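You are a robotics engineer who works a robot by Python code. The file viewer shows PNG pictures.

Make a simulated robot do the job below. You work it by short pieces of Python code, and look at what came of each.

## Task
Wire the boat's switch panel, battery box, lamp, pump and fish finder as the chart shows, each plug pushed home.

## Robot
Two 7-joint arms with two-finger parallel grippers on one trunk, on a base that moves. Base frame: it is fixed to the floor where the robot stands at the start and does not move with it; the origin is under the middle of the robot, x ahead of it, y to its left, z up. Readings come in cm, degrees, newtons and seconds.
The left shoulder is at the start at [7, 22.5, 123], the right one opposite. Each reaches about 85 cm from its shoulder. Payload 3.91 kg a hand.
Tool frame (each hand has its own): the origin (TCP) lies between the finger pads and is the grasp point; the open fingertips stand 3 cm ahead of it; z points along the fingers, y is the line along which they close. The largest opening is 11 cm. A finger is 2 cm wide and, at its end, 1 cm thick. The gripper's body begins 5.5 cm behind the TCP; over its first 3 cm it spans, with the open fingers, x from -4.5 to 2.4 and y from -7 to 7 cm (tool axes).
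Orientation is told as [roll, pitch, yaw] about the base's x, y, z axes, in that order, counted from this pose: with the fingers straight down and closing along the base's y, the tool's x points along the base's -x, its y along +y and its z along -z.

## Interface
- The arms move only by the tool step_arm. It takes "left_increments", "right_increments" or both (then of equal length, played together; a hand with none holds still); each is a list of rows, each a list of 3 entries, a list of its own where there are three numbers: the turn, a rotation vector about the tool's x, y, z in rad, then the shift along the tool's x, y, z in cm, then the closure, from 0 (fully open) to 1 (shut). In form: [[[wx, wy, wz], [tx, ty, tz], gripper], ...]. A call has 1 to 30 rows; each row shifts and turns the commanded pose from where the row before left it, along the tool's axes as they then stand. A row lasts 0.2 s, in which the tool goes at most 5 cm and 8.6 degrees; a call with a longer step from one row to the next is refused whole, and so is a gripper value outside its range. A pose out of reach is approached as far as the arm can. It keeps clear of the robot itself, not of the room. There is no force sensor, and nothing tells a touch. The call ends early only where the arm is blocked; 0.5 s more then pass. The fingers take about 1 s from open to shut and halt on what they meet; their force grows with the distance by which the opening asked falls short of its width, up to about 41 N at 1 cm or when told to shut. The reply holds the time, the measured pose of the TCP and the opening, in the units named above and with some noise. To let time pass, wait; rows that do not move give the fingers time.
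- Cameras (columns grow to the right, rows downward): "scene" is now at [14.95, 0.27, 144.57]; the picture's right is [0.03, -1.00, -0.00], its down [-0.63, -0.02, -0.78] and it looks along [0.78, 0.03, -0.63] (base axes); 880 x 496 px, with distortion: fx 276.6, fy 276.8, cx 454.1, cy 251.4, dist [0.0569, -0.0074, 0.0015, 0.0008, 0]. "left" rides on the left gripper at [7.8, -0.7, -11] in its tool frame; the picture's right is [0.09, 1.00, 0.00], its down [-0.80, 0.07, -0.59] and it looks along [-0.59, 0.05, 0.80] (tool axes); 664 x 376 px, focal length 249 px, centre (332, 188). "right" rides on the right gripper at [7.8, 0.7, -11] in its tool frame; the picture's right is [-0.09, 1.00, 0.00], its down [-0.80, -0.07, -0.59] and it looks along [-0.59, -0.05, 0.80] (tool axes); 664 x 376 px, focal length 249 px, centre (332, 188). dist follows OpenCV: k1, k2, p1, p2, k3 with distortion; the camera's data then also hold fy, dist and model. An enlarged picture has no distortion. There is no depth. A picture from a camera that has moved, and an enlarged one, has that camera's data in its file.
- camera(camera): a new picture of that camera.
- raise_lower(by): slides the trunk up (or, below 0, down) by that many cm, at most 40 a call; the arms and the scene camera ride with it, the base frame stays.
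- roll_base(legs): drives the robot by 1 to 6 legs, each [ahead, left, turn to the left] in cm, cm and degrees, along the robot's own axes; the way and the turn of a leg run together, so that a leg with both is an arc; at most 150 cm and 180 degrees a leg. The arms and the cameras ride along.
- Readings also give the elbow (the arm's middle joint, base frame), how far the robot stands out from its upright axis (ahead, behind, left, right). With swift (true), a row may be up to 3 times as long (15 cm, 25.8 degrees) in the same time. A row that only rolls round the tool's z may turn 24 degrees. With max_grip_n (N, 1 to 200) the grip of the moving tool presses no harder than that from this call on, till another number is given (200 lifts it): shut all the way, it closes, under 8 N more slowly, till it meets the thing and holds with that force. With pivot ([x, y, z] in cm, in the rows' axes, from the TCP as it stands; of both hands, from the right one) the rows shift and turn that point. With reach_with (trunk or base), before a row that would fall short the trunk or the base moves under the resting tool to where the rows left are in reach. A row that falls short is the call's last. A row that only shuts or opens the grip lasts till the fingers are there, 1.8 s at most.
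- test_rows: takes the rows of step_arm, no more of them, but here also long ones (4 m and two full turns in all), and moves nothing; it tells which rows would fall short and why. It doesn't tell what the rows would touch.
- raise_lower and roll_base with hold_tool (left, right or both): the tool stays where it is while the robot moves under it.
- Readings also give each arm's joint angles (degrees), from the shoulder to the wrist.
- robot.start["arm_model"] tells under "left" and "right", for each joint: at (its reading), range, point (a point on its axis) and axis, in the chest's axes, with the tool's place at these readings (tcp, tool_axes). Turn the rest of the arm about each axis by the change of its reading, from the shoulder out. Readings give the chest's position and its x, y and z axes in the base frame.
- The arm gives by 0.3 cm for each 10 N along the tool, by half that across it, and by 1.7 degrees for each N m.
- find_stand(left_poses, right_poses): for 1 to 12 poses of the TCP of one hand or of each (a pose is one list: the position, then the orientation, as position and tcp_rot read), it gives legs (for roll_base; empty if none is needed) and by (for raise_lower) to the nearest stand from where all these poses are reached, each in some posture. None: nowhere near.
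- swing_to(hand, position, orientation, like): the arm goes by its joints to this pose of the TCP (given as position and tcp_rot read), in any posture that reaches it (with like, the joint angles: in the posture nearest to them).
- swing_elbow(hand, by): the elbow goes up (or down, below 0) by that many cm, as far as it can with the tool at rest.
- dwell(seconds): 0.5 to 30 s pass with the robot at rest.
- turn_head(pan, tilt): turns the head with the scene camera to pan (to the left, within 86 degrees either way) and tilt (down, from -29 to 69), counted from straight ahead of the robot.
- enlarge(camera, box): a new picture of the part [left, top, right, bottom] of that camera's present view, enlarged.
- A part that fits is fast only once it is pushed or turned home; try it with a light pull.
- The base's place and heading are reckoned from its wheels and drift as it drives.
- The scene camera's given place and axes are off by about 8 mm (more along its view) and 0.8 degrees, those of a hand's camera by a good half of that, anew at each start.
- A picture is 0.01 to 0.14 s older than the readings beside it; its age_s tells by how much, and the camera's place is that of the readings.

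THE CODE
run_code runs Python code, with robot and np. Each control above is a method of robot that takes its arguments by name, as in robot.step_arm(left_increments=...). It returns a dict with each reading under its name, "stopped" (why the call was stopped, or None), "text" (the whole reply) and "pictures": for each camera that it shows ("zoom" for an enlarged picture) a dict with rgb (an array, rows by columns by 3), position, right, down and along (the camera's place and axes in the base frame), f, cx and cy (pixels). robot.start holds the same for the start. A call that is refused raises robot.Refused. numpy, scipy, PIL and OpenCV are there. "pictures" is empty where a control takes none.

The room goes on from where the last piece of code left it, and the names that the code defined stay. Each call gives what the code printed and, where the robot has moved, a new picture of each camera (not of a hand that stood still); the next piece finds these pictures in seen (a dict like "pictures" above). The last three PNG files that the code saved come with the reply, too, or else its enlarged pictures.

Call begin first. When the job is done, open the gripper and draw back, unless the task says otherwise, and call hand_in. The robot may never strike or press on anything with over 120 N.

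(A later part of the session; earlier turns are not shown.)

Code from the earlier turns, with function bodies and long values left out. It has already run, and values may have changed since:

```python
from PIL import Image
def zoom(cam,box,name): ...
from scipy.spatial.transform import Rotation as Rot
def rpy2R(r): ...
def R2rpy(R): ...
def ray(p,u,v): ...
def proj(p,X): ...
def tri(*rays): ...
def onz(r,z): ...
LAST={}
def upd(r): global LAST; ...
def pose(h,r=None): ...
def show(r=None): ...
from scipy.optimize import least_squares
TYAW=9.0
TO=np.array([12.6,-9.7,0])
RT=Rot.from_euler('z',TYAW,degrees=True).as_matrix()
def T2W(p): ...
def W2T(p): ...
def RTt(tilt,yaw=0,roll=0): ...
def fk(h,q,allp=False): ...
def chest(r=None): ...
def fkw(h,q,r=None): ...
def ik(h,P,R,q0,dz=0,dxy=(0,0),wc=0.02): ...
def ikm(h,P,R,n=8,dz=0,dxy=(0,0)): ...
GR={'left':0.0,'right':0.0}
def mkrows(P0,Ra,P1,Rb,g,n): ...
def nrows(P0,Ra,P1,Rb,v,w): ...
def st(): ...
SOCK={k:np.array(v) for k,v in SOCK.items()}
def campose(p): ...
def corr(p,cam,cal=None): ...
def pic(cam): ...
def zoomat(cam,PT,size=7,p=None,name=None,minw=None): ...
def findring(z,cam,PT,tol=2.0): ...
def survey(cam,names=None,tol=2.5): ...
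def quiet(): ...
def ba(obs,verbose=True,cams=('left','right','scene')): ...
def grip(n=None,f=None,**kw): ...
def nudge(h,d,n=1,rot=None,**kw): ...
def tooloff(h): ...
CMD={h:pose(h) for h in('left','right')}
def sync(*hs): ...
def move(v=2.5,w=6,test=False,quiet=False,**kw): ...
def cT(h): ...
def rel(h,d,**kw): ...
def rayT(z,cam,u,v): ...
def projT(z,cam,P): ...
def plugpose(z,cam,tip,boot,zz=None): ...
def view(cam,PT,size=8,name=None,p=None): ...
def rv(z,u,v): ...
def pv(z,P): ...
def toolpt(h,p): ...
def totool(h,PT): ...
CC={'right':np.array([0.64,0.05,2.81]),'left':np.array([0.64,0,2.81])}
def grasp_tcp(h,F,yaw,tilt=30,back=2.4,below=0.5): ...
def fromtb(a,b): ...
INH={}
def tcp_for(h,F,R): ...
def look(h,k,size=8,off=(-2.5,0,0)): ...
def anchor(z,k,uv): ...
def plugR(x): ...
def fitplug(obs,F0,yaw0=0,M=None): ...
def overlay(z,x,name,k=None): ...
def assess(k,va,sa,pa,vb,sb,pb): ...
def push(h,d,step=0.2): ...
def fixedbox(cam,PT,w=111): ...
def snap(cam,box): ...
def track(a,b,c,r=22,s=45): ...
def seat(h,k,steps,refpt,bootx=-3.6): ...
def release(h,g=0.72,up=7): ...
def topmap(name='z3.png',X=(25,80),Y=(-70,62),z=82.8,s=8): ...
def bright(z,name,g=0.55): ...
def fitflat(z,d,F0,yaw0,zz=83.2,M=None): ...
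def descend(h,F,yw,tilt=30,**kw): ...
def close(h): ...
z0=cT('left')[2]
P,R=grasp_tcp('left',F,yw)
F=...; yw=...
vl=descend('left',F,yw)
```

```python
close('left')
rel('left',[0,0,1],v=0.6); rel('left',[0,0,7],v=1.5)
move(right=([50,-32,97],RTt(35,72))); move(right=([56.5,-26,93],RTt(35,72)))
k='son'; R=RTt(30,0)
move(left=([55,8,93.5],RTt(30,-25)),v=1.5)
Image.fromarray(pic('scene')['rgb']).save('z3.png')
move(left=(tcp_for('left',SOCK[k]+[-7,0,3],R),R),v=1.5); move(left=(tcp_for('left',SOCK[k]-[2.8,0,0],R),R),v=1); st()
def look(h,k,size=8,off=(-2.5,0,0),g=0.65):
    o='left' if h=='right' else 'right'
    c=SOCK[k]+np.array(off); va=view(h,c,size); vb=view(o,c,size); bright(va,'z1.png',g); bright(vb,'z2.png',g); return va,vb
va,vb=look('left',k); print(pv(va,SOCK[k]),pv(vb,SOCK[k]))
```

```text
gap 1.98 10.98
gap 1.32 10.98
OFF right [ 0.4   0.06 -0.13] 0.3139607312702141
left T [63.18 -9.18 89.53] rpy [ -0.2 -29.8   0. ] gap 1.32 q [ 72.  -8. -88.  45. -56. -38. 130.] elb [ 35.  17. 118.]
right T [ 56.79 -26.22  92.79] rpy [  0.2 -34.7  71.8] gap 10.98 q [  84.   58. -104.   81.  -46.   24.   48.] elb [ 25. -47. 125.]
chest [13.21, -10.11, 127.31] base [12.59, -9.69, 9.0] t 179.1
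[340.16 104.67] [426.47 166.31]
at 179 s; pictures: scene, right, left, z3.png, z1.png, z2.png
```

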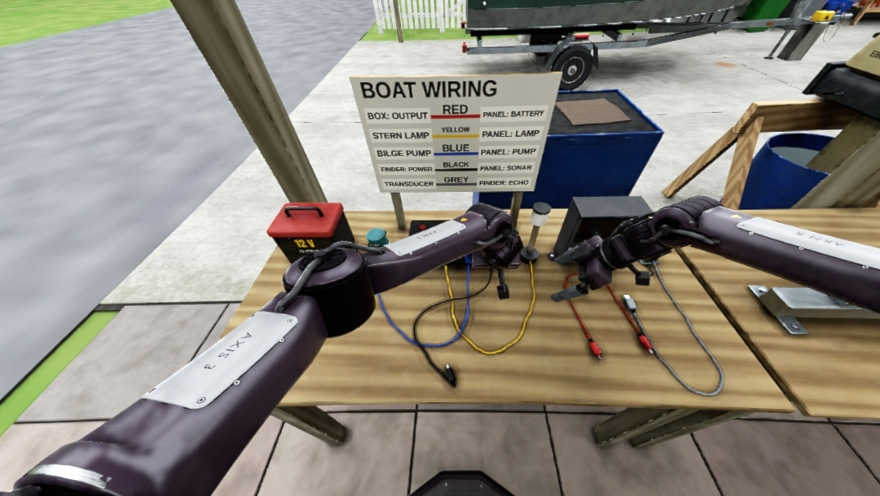

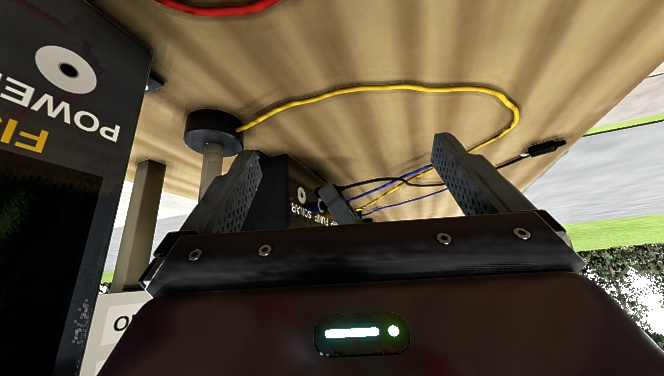

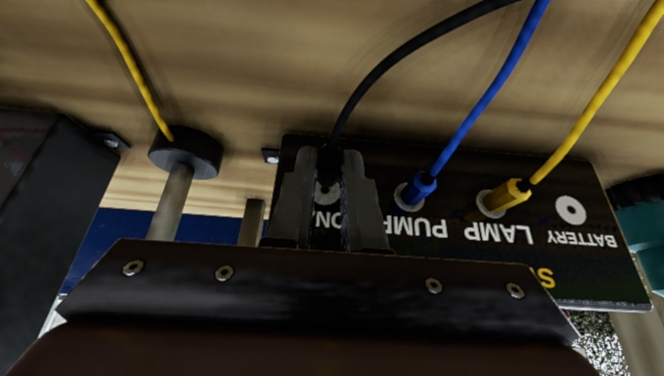

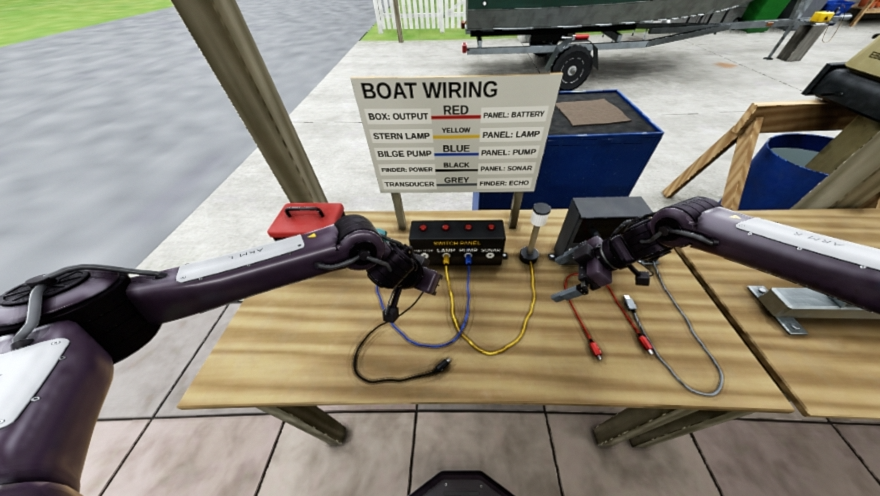

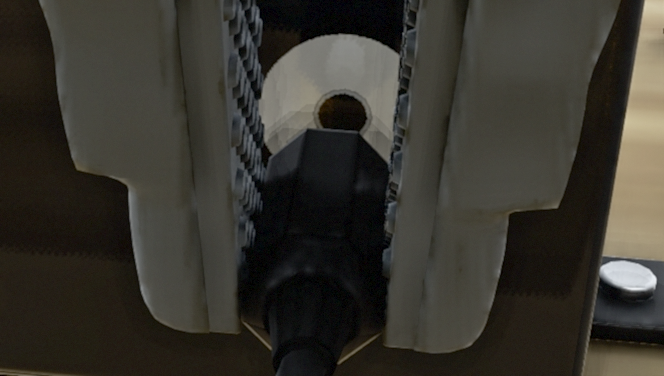

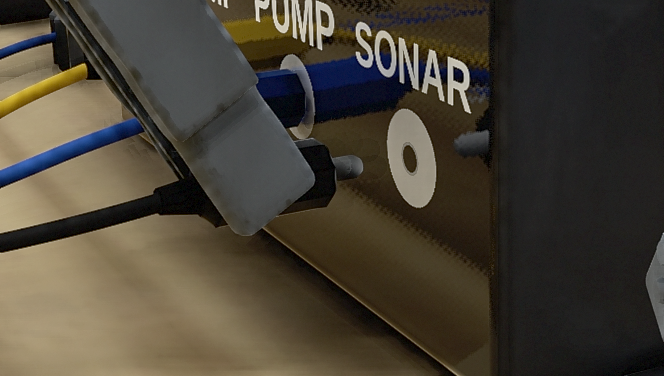

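```python
x,e=assess(k,va,(342,115),dict(fl=(308,128),fr=(360,132),rl=(287,238),rr=(350,242)),vb,(411,158),dict(tip=(363,166),boot=(157,201)))
assert abs(e[1])<.5 and abs(e[2])<.5
rel('left',[-e[0]-0.35,-e[1],-e[2]],v=0.5)
va,vb=look('left',k,off=(-1.5,0,0))
```

```text
res [ 1.  1.  0.  0.  1. -1. -2. -1. -3.  0.  1.  3. -0.]
F-sock [-2.27  0.01  0.03] tip-sock [-1.32  0.01  0.03] yaw,pitch,roll [-0.3  0.5 -0.9]
at 180 s; pictures: scene, left, z1.png, z2.png
```

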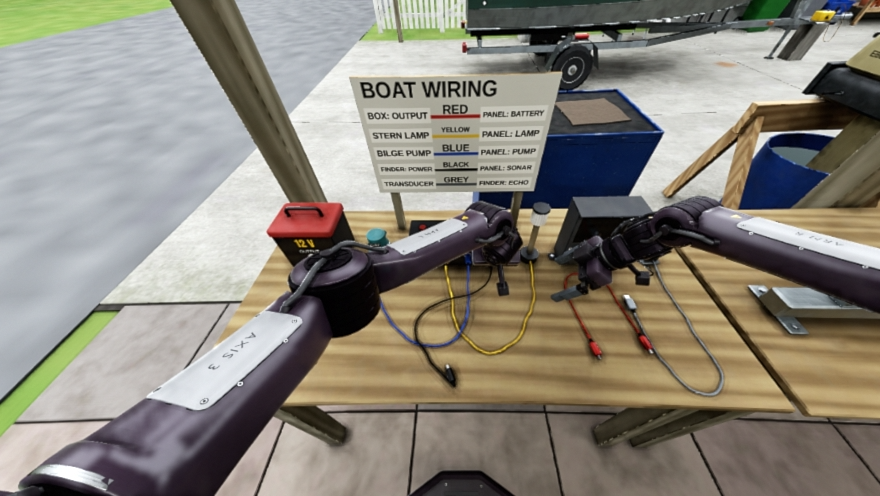

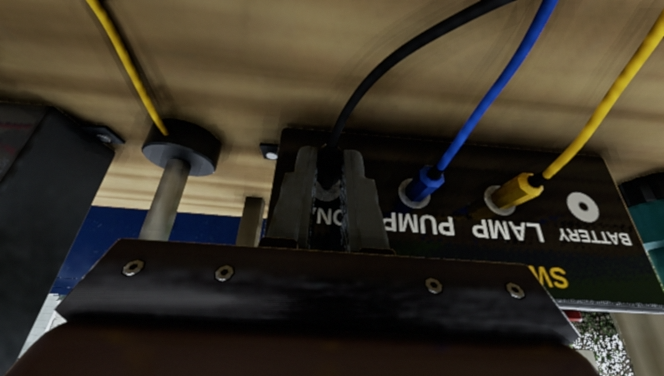

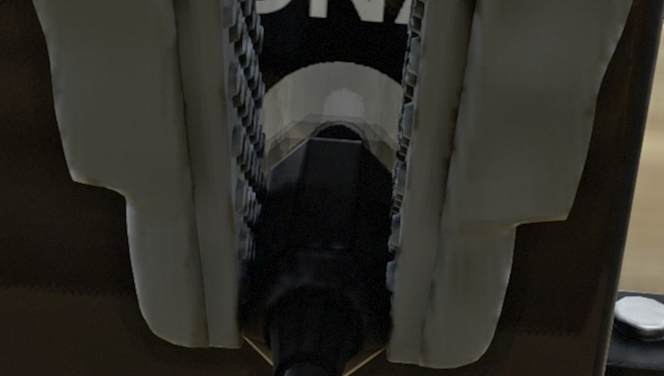

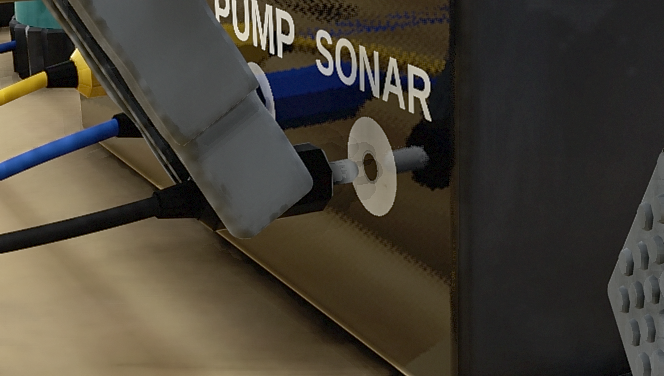

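```python
x,e=assess(k,va,(338,146),dict(fl=(308,138),fr=(362,142),rl=(287,251),rr=(352,255)),vb,(372,166),dict(tip=(358,171),boot=(155,204)))
assert abs(e[1])<.2 and abs(e[2])<.2
rel('left',[0.15,-e[1]*0.8,-e[2]*0.8],v=0.3)
push('left',-e[0]+0.2)
seat('left',k,[0.3,0.3,0.3],SOCK[k]+[0,0,2.2],bootx=-4.4)
```

```text
res [ 2.  1. -0.  0.  1. -2. -2. -1. -4. -0.  1.  5. -0.]
F-sock [-1.43 -0.02 -0.03] tip-sock [-0.48 -0.03 -0.02] yaw,pitch,roll [-0.2  0.6 -1. ]
lag [-0.32  0.1  -0.13] rot [-0.3  0.8 -0.3] gap 1.32
lag [-0.42 -0.09 -0.18] rot [-0.2  0.9 -0.3] gap 1.32
  step 0.3 plug moved in by mm 1.84
lag [-0.63 -0.05 -0.02] rot [-0.2  1.2 -0.5] gap 1.32
  step 0.3 plug moved in by mm 3.37
lag [-0.39 -0.22 -0.1 ] rot [-0.2  1.1 -0.4] gap 1.32
  step 0.3 plug moved in by mm 7.34
at 184 s; pictures: scene, left, z2.png, z1.png
```

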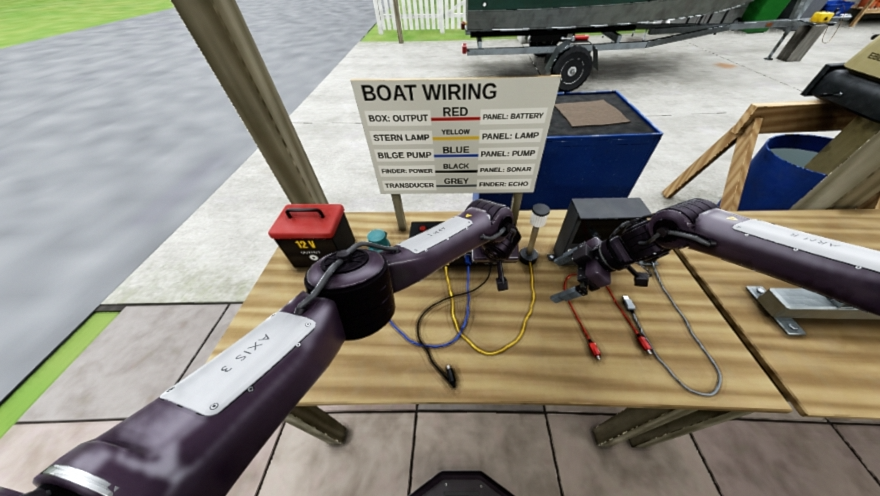

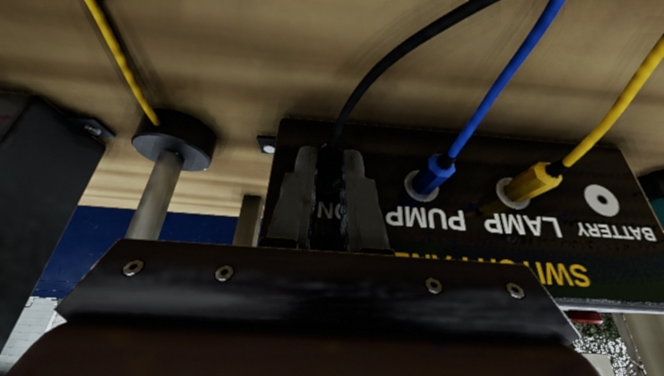

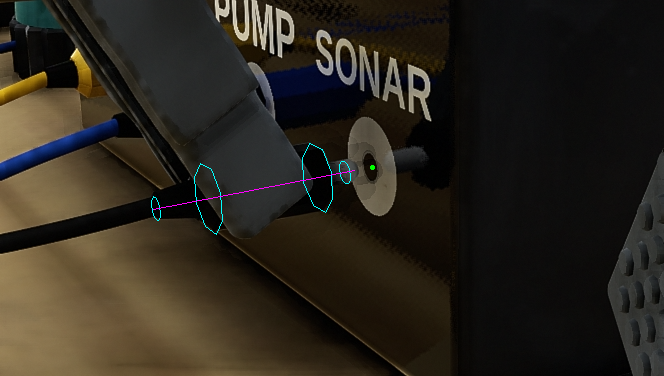

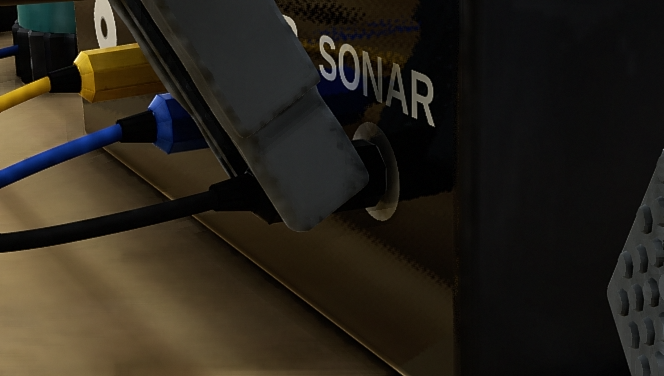

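```python
seat('left',k,[0.2,0.15,-0.5,-0.3,0.6,-0.45],SOCK[k]+[0,-1,2.2],bootx=-3.9)
```

```text
lag [-0.58 -0.22 -0.09] rot [-0.2  1.1 -0.3] gap 1.32
  step 0.2 plug moved in by mm 0.43
lag [-0.74 -0.24 -0.09] rot [-0.1  1.2 -0.1] gap 1.32
  step 0.15 plug moved in by mm 0.34
lag [-0.26 -0.22 -0.12] rot [-0.2  0.8 -0.3] gap 1.32
  step -0.5 plug moved in by mm 0.33
lag [ 0.04 -0.22 -0.12] rot [-0.3  0.7 -0.2] gap 1.32
  step -0.3 plug moved in by mm 0.44
lag [-0.54 -0.22 -0.11] rot [-0.2  0.8 -0.3] gap 1.32
  step 0.6 plug moved in by mm 0.27
lag [-0.11 -0.22 -0.12] rot [-0.3  0.6 -0.2] gap 1.32
  step -0.45 plug moved in by mm 0.33
at 187 s; pictures: scene, z1.png
```

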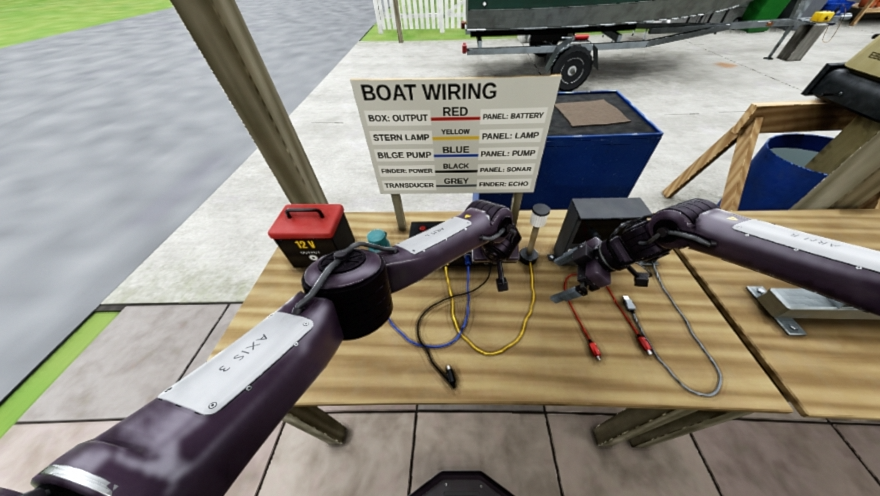

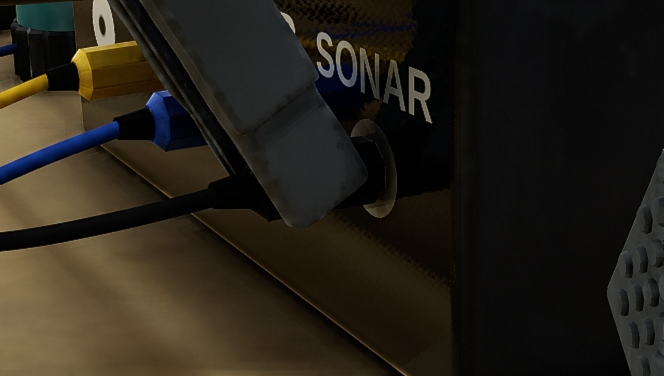

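```python
release('left')
v=view('right',SOCK['son']-[1.5,0,0],8); bright(v,'z1.png')
move(left=([52,30,100],RTt(30,-40)),right=([48,-36,98],RTt(25,90)),v=3); st()
topmap()
P,R=grasp_tcp('right',[42,-32.1,83.15],183); print(P)
for tl in (30,20):
  for dz in (0,6):
    print(tl,dz,[(q.round(0),round(m)) for q,m in ikm('right',T2W(P),RTt(tl,183),n=6,dz=dz)[:3]])
    print('  ',ik('right',T2W(P),RTt(tl,183),np.array([100,50,-120,90,-70,30,-50.]),dz=dz))
```

```text
gap 3.06 10.98
OFF left [-0.36 -0.05  0.13] 0.17320507526091886
left T [51.77 29.82 99.9 ] rpy [ -0.2 -30.  -40.2] gap 3.06 q [ 71.  76. -78. 106. -56.  -0.  78.] elb [ 15.  51. 125.]
right T [ 48.17 -35.95  98.25] rpy [  0.  -24.7  90.1] gap 10.98 q [  98.   70. -110.   87.  -69.   27.   20.] elb [ 19. -50. 129.]
chest [13.07, -9.77, 128.04] base [12.59, -9.69, 9.0] t 194.3
[ 45.24 -31.88  85.4 ]
30 0 [(array([ 90.,  -8., 136.,  64.,  64.,  45.,  33.]), 11), (array([  89.,   25., -139.,   60.,  -73.,   39.,  -64.]), 8)]
   (array([  89.09,   25.41, -139.14,   59.61,  -73.31,   38.87,  -63.94]), np.float64(0.0006332166012871286), np.float64(7.8583069674207024))
30 6 [(array([  78.,   20., -137.,   45.,  -72.,   39.,  -68.]), 10)]
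   (array([  77.57,   19.99, -137.3 ,   44.75,  -72.15,   39.09,  -68.35]), np.float64(0.0008726937910059918), np.float64(9.696093728920147))
20 0 [(array([  90.,   38., -127.,   73.,  -71.,   21.,  -59.]), 13)]
   (array([  89.54,   37.95, -127.33,   73.06,  -70.83,   21.  ,  -58.96]), np.float64(0.0003360398261201406), np.float64(13.169765899210532))
20 6 [(array([  78.,   34., -122.,   62.,  -69.,   18.,  -63.]), 15), (array([ 82., -13., 129.,  65.,  60.,  26.,  32.]), 10), (array([  17.,   13.,   -9.,   70.,   44., -112.,  136.]), 3)]
   (array([  78.18,   34.18, -121.86,   61.86,  -69.11,   17.73,  -63.47]), np.float64(0.0003256244280199454), np.float64(14.89053113590947))
at 194 s; pictures: scene, right, left, z1.png, z3.png
```

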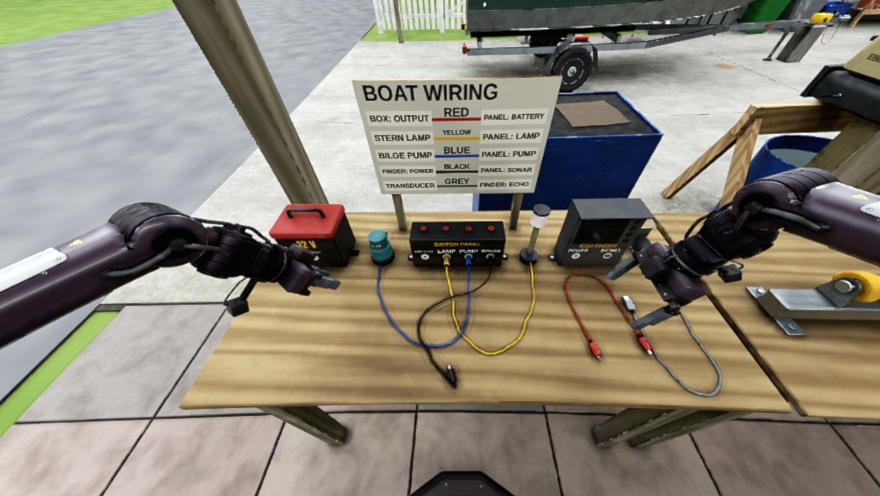

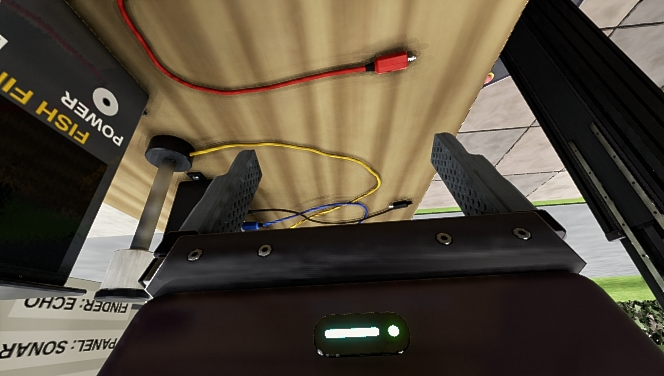

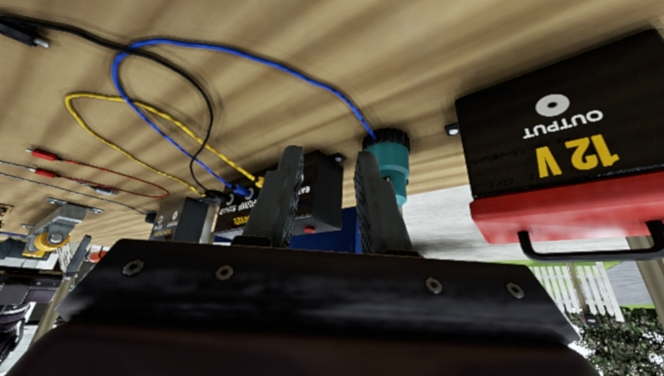

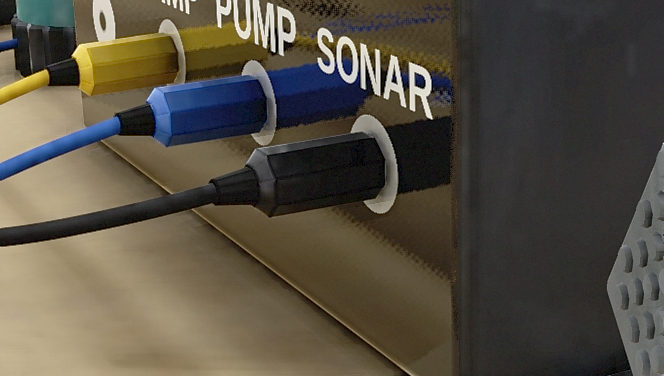

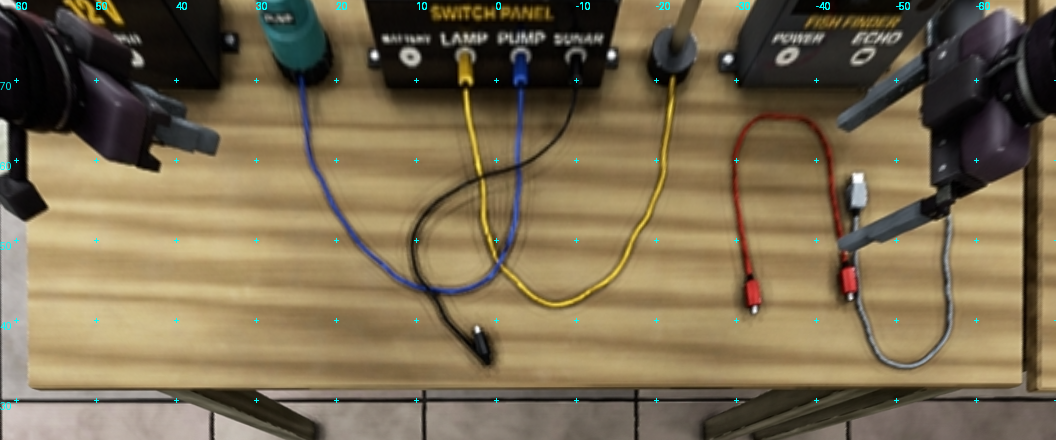

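```python
a=view('right',[37,2,83.3],12); bright(a,'z1.png'); b=view('scene',[37,2,83.3],14); bright(b,'z2.png')
c=view('left',[37,2,83.3],12)
if c: bright(c,'z3.png')
```

```text
at 194 s; pictures: z1.png, z2.png, z3.png
```

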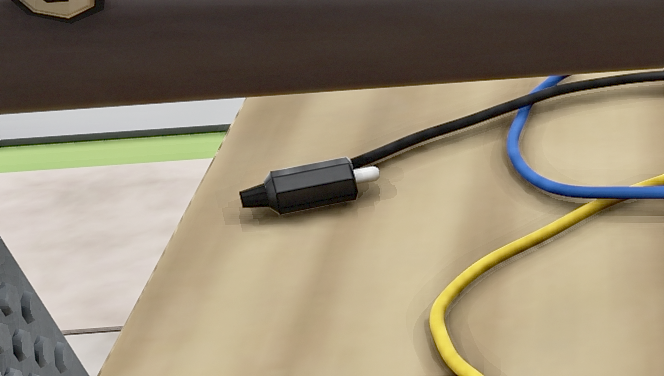

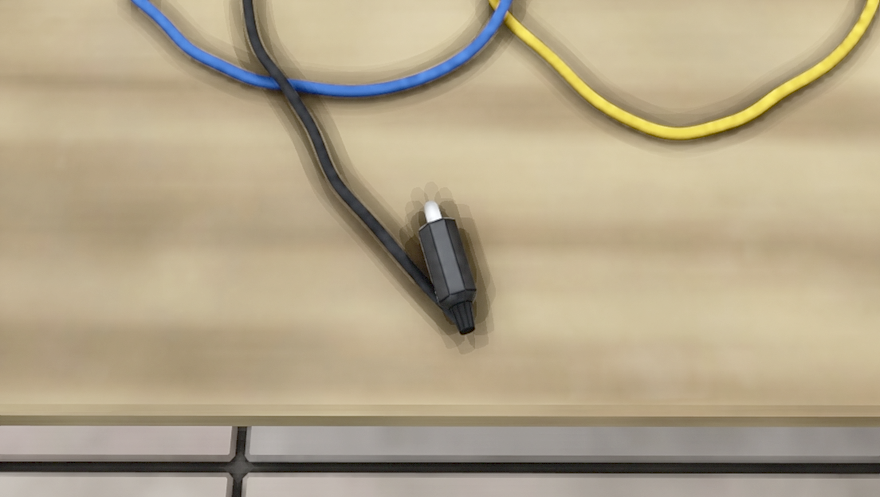

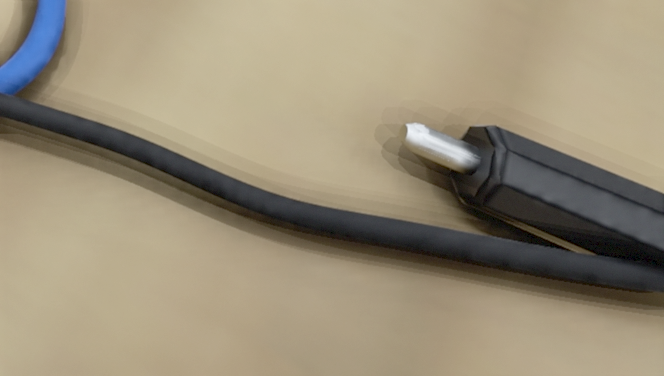

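```python
F,yw=np.array([41.9,-32.1,83.15]),184
P,R=grasp_tcp('right',F,yw,25); GR['right']=0.68
move(right=([45,-33,93],RTt(25,140)),test=True)
move(right=([45,-33,93],RTt(25,140)))
move(right=(P+[0,0,4.5],R),test=True); move(right=(P,R),test=True)
move(right=(P+[0,0,4.5],R)); st()
vr=view('right',F+[1.4,0,0],9); bright(vr,'z1.png',0.8)
```

```text
every row is in reach
every row is in reach
every row is in reach
left T [51.6  30.06 99.87] rpy [ -0.3 -30.  -40.1] gap 3.06 q [ 70.  76. -76. 107. -56.  -0.  78.] elb [ 16.  51. 126.]
right T [ 45.15 -31.99  90.08] rpy [   0.1  -25.1 -176.3] gap 3.52 q [  97.   36. -132.   75.  -77.   29.  -60.] elb [ 32. -39. 130.]
chest [13.06, -9.76, 127.96] base [12.59, -9.69, 9.0] t 199.5
at 200 s; pictures: scene, right, z1.png
```

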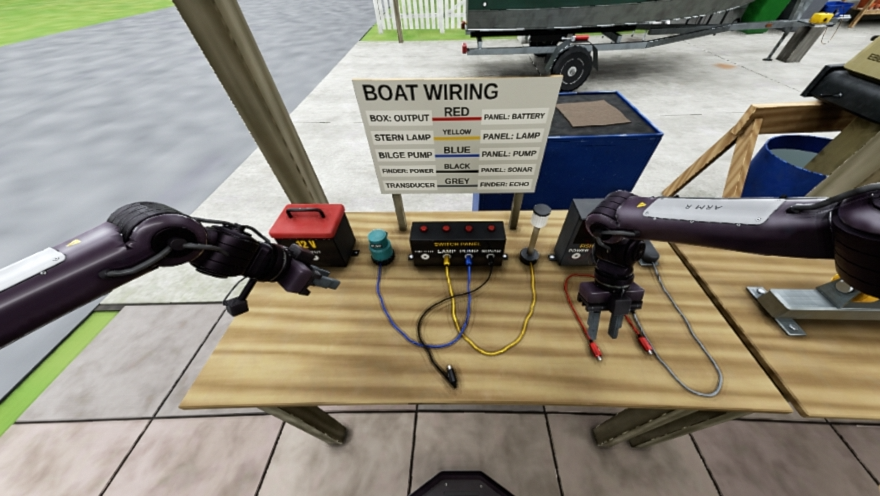

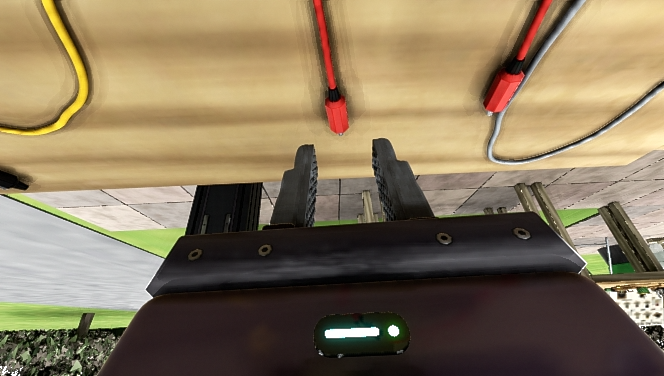

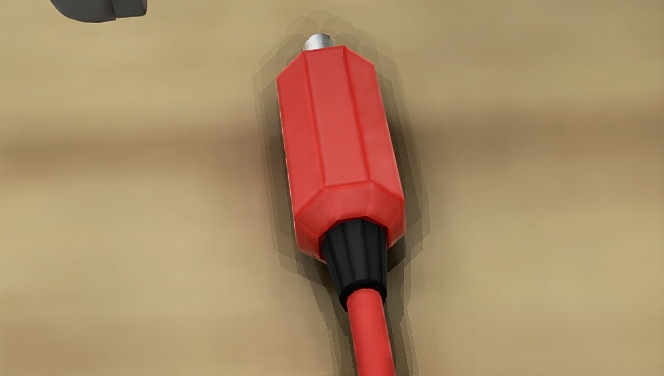

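```python
F,yw=fitflat(vr,dict(fl=(304,51),fr=(344,46),rl=(324,186),rr=(370,180),fl2=(277,77),fr2=(375,65),rl2=(294,213),rr2=(404,199)),F,yw,83.15)
vr=descend('right',F,yw,25,back=2.45)
```

```text
res [-1. -2.  1. -2. -0.  1.  1.  0. -1. -1.  1. -2. -2.  3.  2.  1.] F [ 41.32 -32.13 187.35]
lag [ 0.26 -0.15  0.11]
lag [ 0.14 -0.04  0.2 ]
at 201 s; pictures: scene, right, z1.png
```

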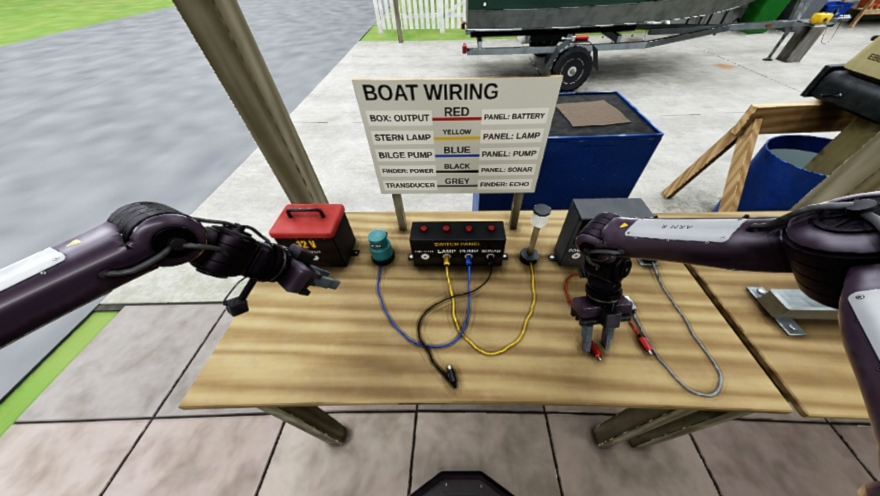

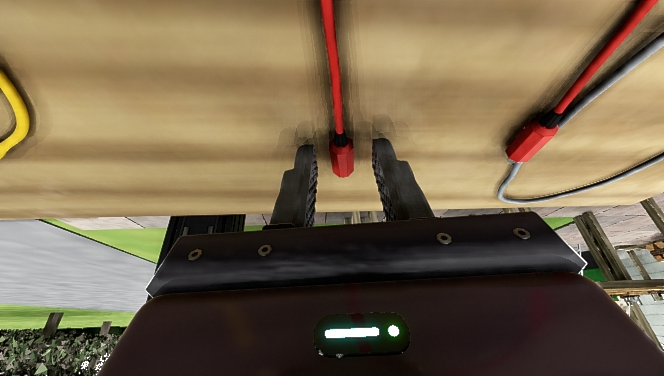

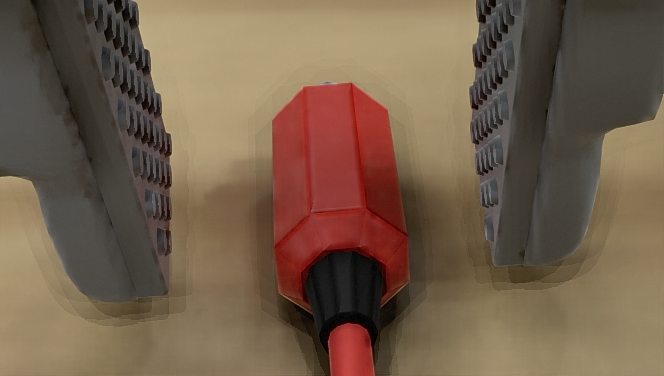

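```python
rel('right',[0,0.05,-0.2])
close('right')
INH['right']=CC['right']+(RT.T@RTt(25,0)).T@np.array([2.45,0,0.5])
rel('right',[0,0,1],v=0.6); rel('right',[0,0,6],v=1.5)
move(right=([46,-24,94],RTt(25,120)),v=1.5,w=5)
move(right=([50,-12,95],RTt(25,65)),v=1.5,w=5); st()
topmap()
```

```text
gap 3.06 1.99
gap 3.06 1.36
OFF right [ 0.35 -0.06  0.14] 0.33872956475186383
left T [51.6  30.07 99.86] rpy [ -0.2 -29.9 -40.1] gap 3.06 q [ 72.  76. -79. 107. -56.   0.  78.] elb [ 15.  51. 126.]
right T [ 50.35 -12.06  95.14] rpy [ -0.3 -24.8  65.1] gap 1.36 q [ 83.  50. -98. 104. -54.  -3.  77.] elb [ 28. -44. 125.]
chest [13.06, -9.61, 127.94] base [12.59, -9.69, 9.0] t 213.3
at 213 s; pictures: scene, right, z3.png
```

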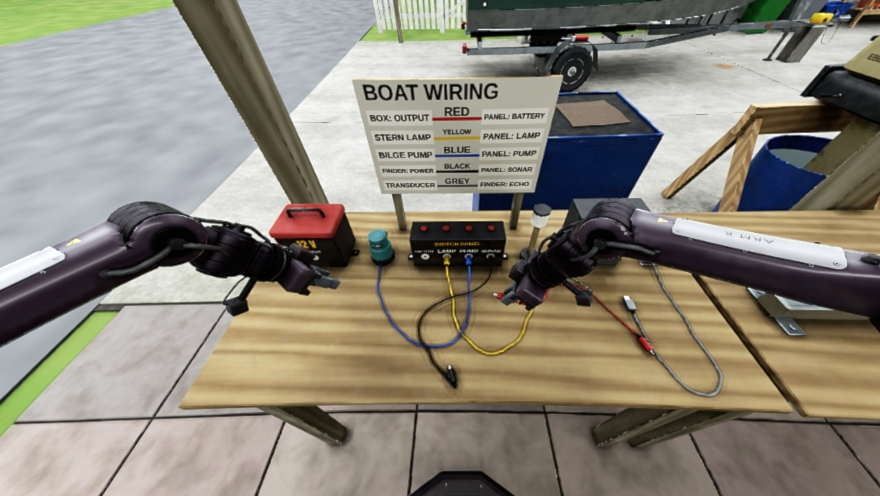

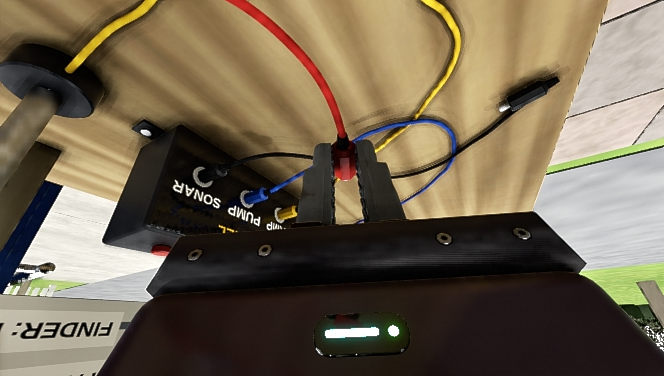

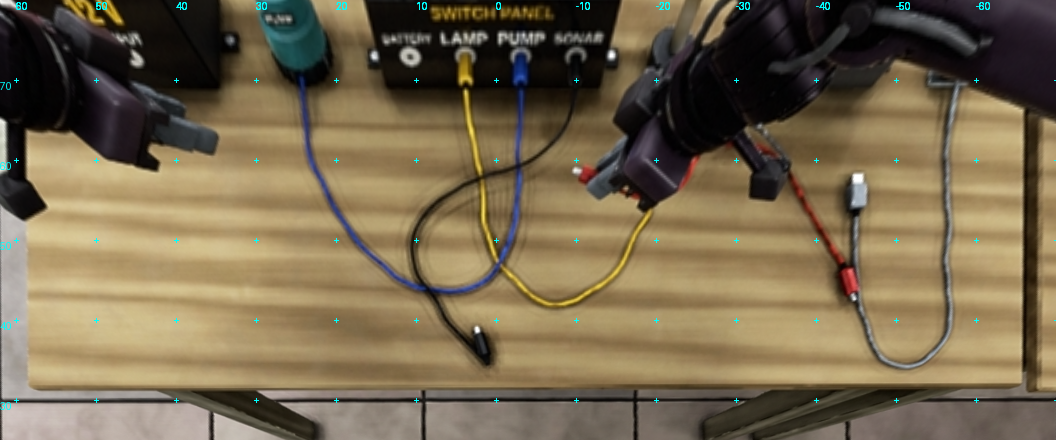

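```python
GR['left']=0
move(left=([53,33,98],RTt(35,-72)))
move(right=([52,4,95],RTt(25,40)),v=1.2,w=5)
k='bat'; R=RTt(25,0)
move(right=(tcp_for('right',SOCK[k]+[-9,0,3.5],R),R),v=1.2,w=4)
move(left=([57,27.5,93],RTt(35,-72)))
move(right=(tcp_for('right',SOCK[k]-[2.8,0,0],R),R),v=1); st()
topmap()
va,vb=look('right',k,g=0.8); print(pv(va,SOCK[k]),pv(vb,SOCK[k]))
```

```text
OFF right [0.36 0.03 0.1 ] 0.3771662322376626
OFF left [-0.24  0.13  0.24] 0.317803621049647
left T [56.77 27.63 93.25] rpy [ -0.3 -35.2 -71.8] gap 10.95 q [ 70.  57. -83.  76. -57.  21.  37.] elb [ 24.  47. 122.]
right T [63.23  9.91 89.56] rpy [ -0.3 -24.9   0.3] gap 1.36 q [ 74. -16. -93.  32. -59. -27. 132.] elb [ 34. -12. 120.]
chest [13.19, -9.44, 128.12] base [12.59, -9.69, 9.0] t 226.1
[322.96  88.11] [232.61 166.46]
at 226 s; pictures: scene, right, left, z3.png, z1.png, z2.png
```

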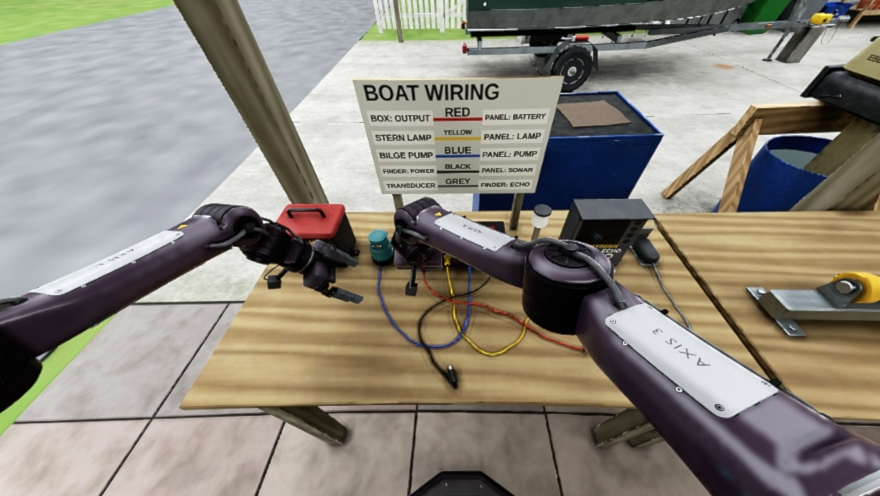

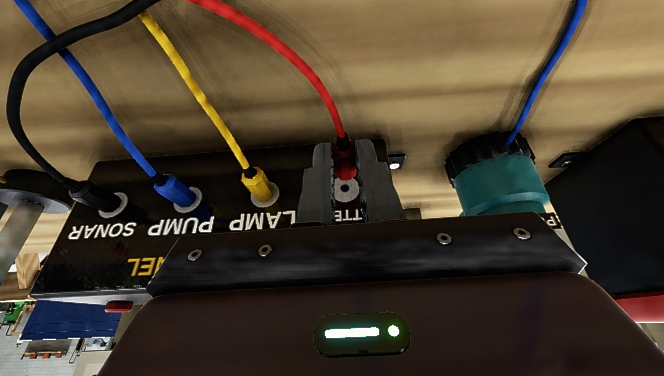

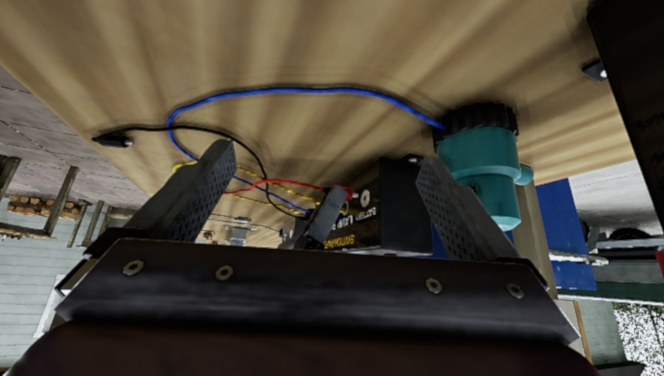

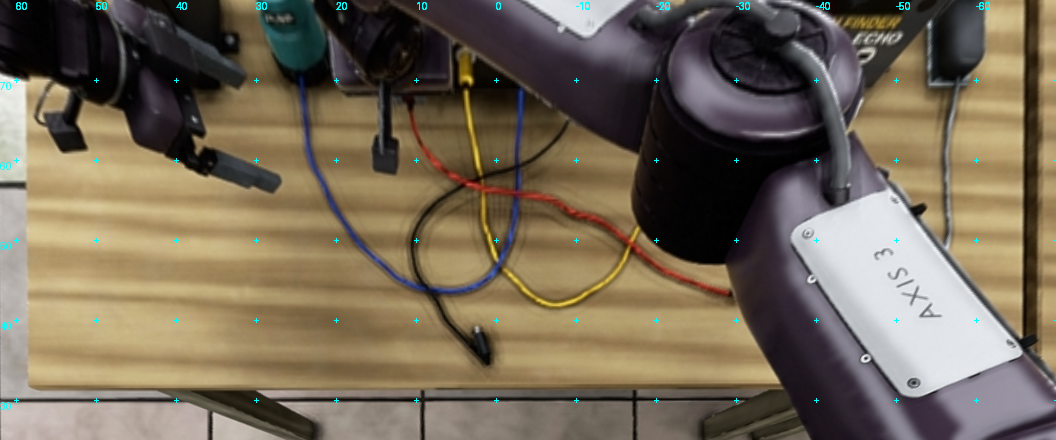

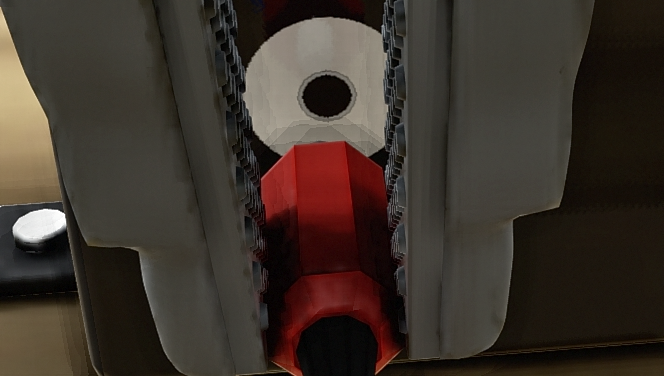

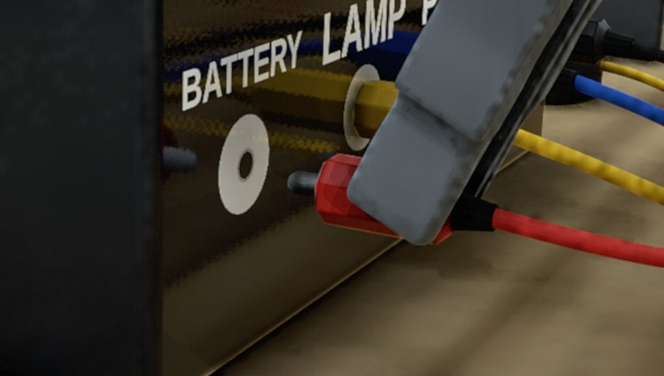

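```python
x,e=assess(k,va,(327,96),dict(fl=(295,144),fr=(345,141),rl=(301,276),rr=(360,271)),vb,(245,164),dict(tip=(288,181),boot=(496,217)))
move(right=(cT('right')+[3.2,0,0],None),test=True)
for dz in(0,-3,-6):
    print(dz,ik('right',T2W(cT('right')+[3,0,0]),CMD['right'][1],np.array(LAST['right_joint angles']),dz=dz,wc=0.001))
```

```text
res [-1.  0. -0. -0.  0. -1.  1. -1.  3.  1. -1.  2.  0.]
F-sock [-2.24  0.13 -0.17] tip-sock [-1.29  0.15 -0.17] yaw,pitch,roll [1.  0.3 0.5]
every row is in reach
0 (array([ 66.1 , -18.5 , -60.88,  20.44, -43.26, -48.13,  94.03]), np.float64(1.6333304534154087e-05), np.float64(4.500954868181676))
-3 (array([ 71.05, -18.09, -66.67,  21.76, -52.92, -43.86, 105.4 ]), np.float64(7.28854805269135e-05), np.float64(4.907172110012915))
-6 (array([ 76.69, -18.52, -74.36,  22.17, -60.7 , -36.38, 115.84]), np.float64(4.117416298373749e-05), np.float64(4.478682185059682))
at 226 s; pictures: scene, z1.png, z2.png
```

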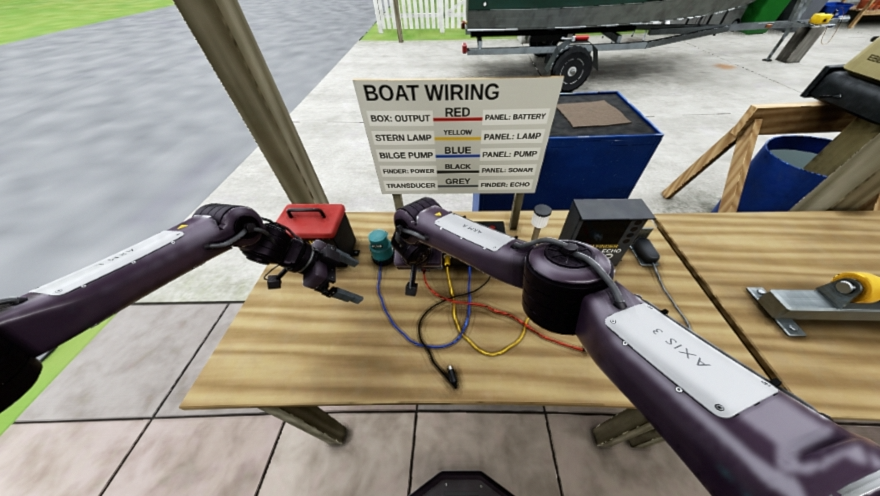

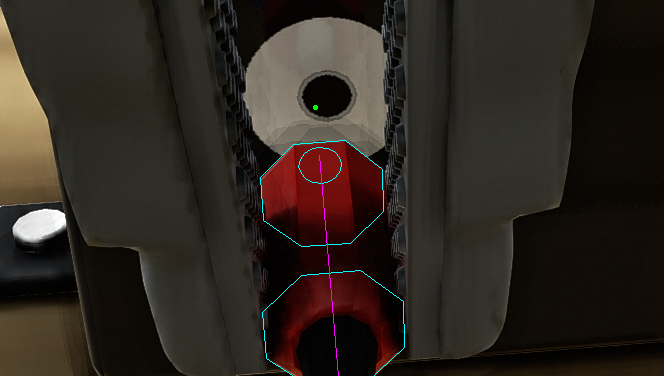

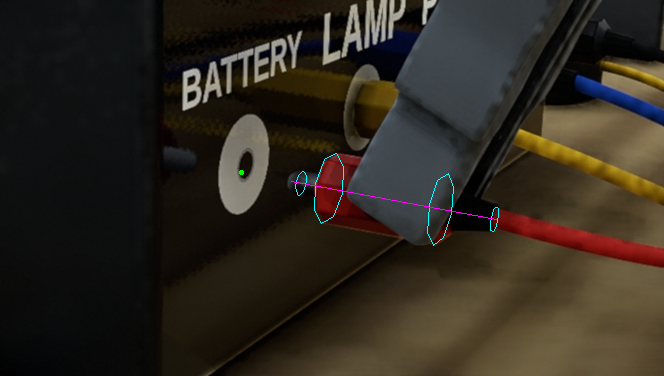

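```python
rel('right',[-3,0,0.3],v=1)
before={h:pose(h) for h in CMD}
upd(robot.roll_base(legs=[[0,15,0]],hold_tool='both')); print(LAST['text'][:200]); st()
for h in CMD: print(h,W2T(pose(h)[0])-W2T(before[h][0]))
sync()
Image.fromarray(pic('right')['rgb']).save('z1.png')
```

```text
clock: 231.6
left_position: [64.39, 26.63, 93.01]
left_tcp_rot: [-0.3, -35.2, -62.7]
left_finger_gap: 10.95
left_joint angles: [67.8, 44.9, -80.7, 83.5, -53.4, 6.9, 52.1]
left_elbow: [30.9, 51.29, 119
left T [56.84 27.78 93.01] rpy [ -0.3 -35.2 -71.7] gap 10.95 q [ 68.  45. -81.  84. -53.   7.  52.] elb [ 28.  57. 120.]
right T [60.25 10.24 90.08] rpy [ -0.4 -25.1   0.3] gap 1.36 q [ 76.  18. -94.  74. -62. -31. 140.] elb [ 35. -15. 121.]
chest [10.84, 5.35, 128.19] base [10.05, 4.91, 9.5] t 231.6
left [ 0.06  0.15 -0.23]
right [-0.01  0.37  0.16]
at 232 s; pictures: scene, right, z1.png
```

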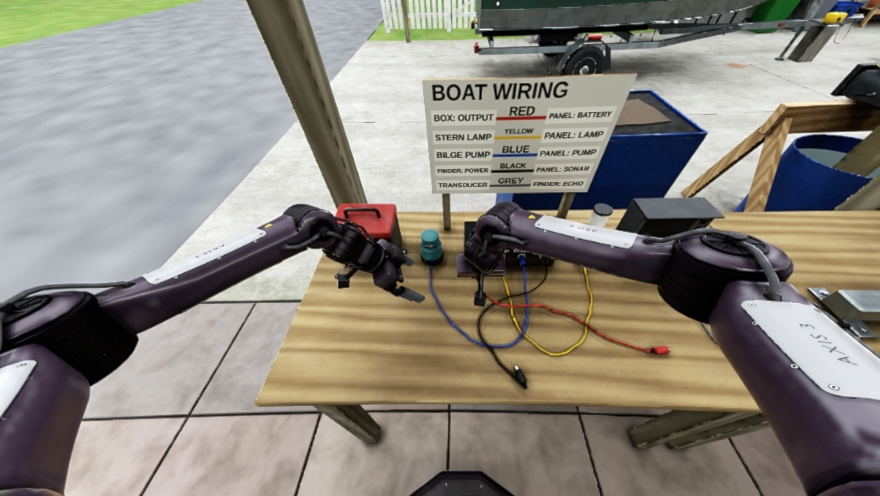

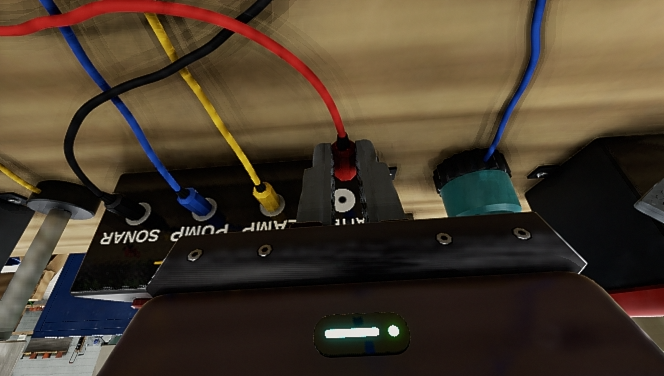

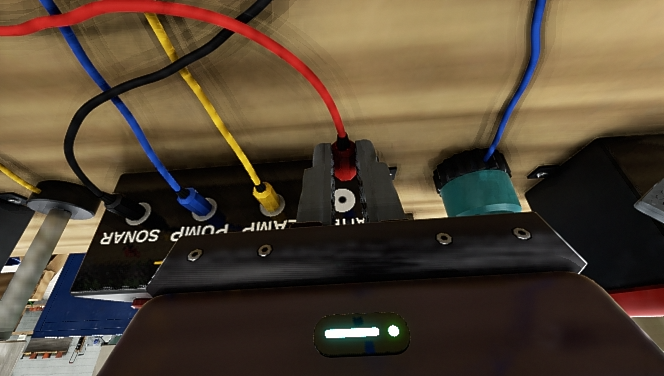

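```python
def reanchor(lst,tol=2.0,extra=()):
    global TO,RT,TYAW
    ob=list(extra)
    for cam,kk in lst:
        z=zoomat(cam,SOCK[kk],9)
        b=None if z is None else findring(z,cam,SOCK[kk],tol)
        if b is None: print('miss',cam,kk); continue
        ob.append((corr(z,cam),SOCK[kk],b['uv']))
    bw=np.r_[LAST['robot x, y, heading'][:2],0]; bT=W2T(bw)
    def f(x):
        R=Rot.from_euler('z',TYAW+x[2],degrees=True).as_matrix(); r=[]
        for z,P,uv in ob:
            X=R@(P-bT)+bw+np.r_[x[:2],0]; d=(X-z['position'])@z['along']; r.append((proj(z,X)-uv)/z['f']*d/(0.03+0.002*d))
        return np.r_[np.concatenate(r),x[0]/1.0,x[1]/1.0,x[2]/0.7]
    s=least_squares(f,np.zeros(3)); print('drift',s.x,'res',s.fun.round(1))
    TYAW+=s.x[2]; RT=Rot.from_euler('z',TYAW,degrees=True).as_matrix(); TO=bw+np.r_[s.x[:2],0]-RT@bT
z=view('right',SOCK['bat'],8,'z1.png'); print(pv(z,SOCK['bat']))
z2=view('scene',SOCK['out'],10,'z2.png')
reanchor([('left','bat'),('right','bat'),('scene','pow'),('scene','echo'),('scene','out')])
```

```text
[329.83 184.35]
miss right bat
miss scene pow
miss scene echo
miss scene out
drift [ 0.07 -0.21 -0.13] res [ 0.  -0.1  0.1 -0.2 -0.2]
at 232 s; pictures: z1.png, z2.png
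```

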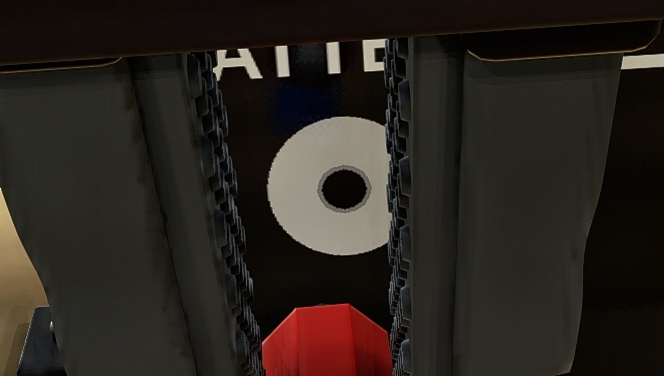

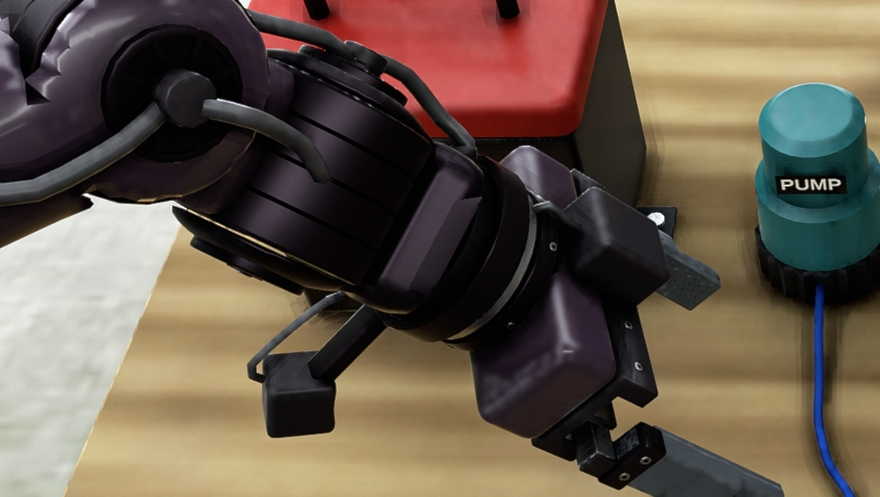

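```python
print(cT('right'))
move(right=([63.2,9.85,89.75],RTt(25,-0.3)),v=1); st()
va,vb=look('right',k,g=0.8)
```

```text
[60.23 10.59 90.08]
left T [56.78 28.09 93.  ] rpy [ -0.3 -35.2 -71.6] gap 10.95 q [ 68.  45. -81.  84. -53.   7.  52.] elb [ 27.  58. 120.]
right T [63.38  9.71 89.8 ] rpy [  0.3 -25.   -0.3] gap 1.36 q [ 76.  16. -94.  66. -59. -28. 134.] elb [ 36. -13. 121.]
chest [10.88, 5.31, 128.19] base [10.05, 4.89, 9.5] t 232.9
at 233 s; pictures: scene, right, z1.png, z2.png
```

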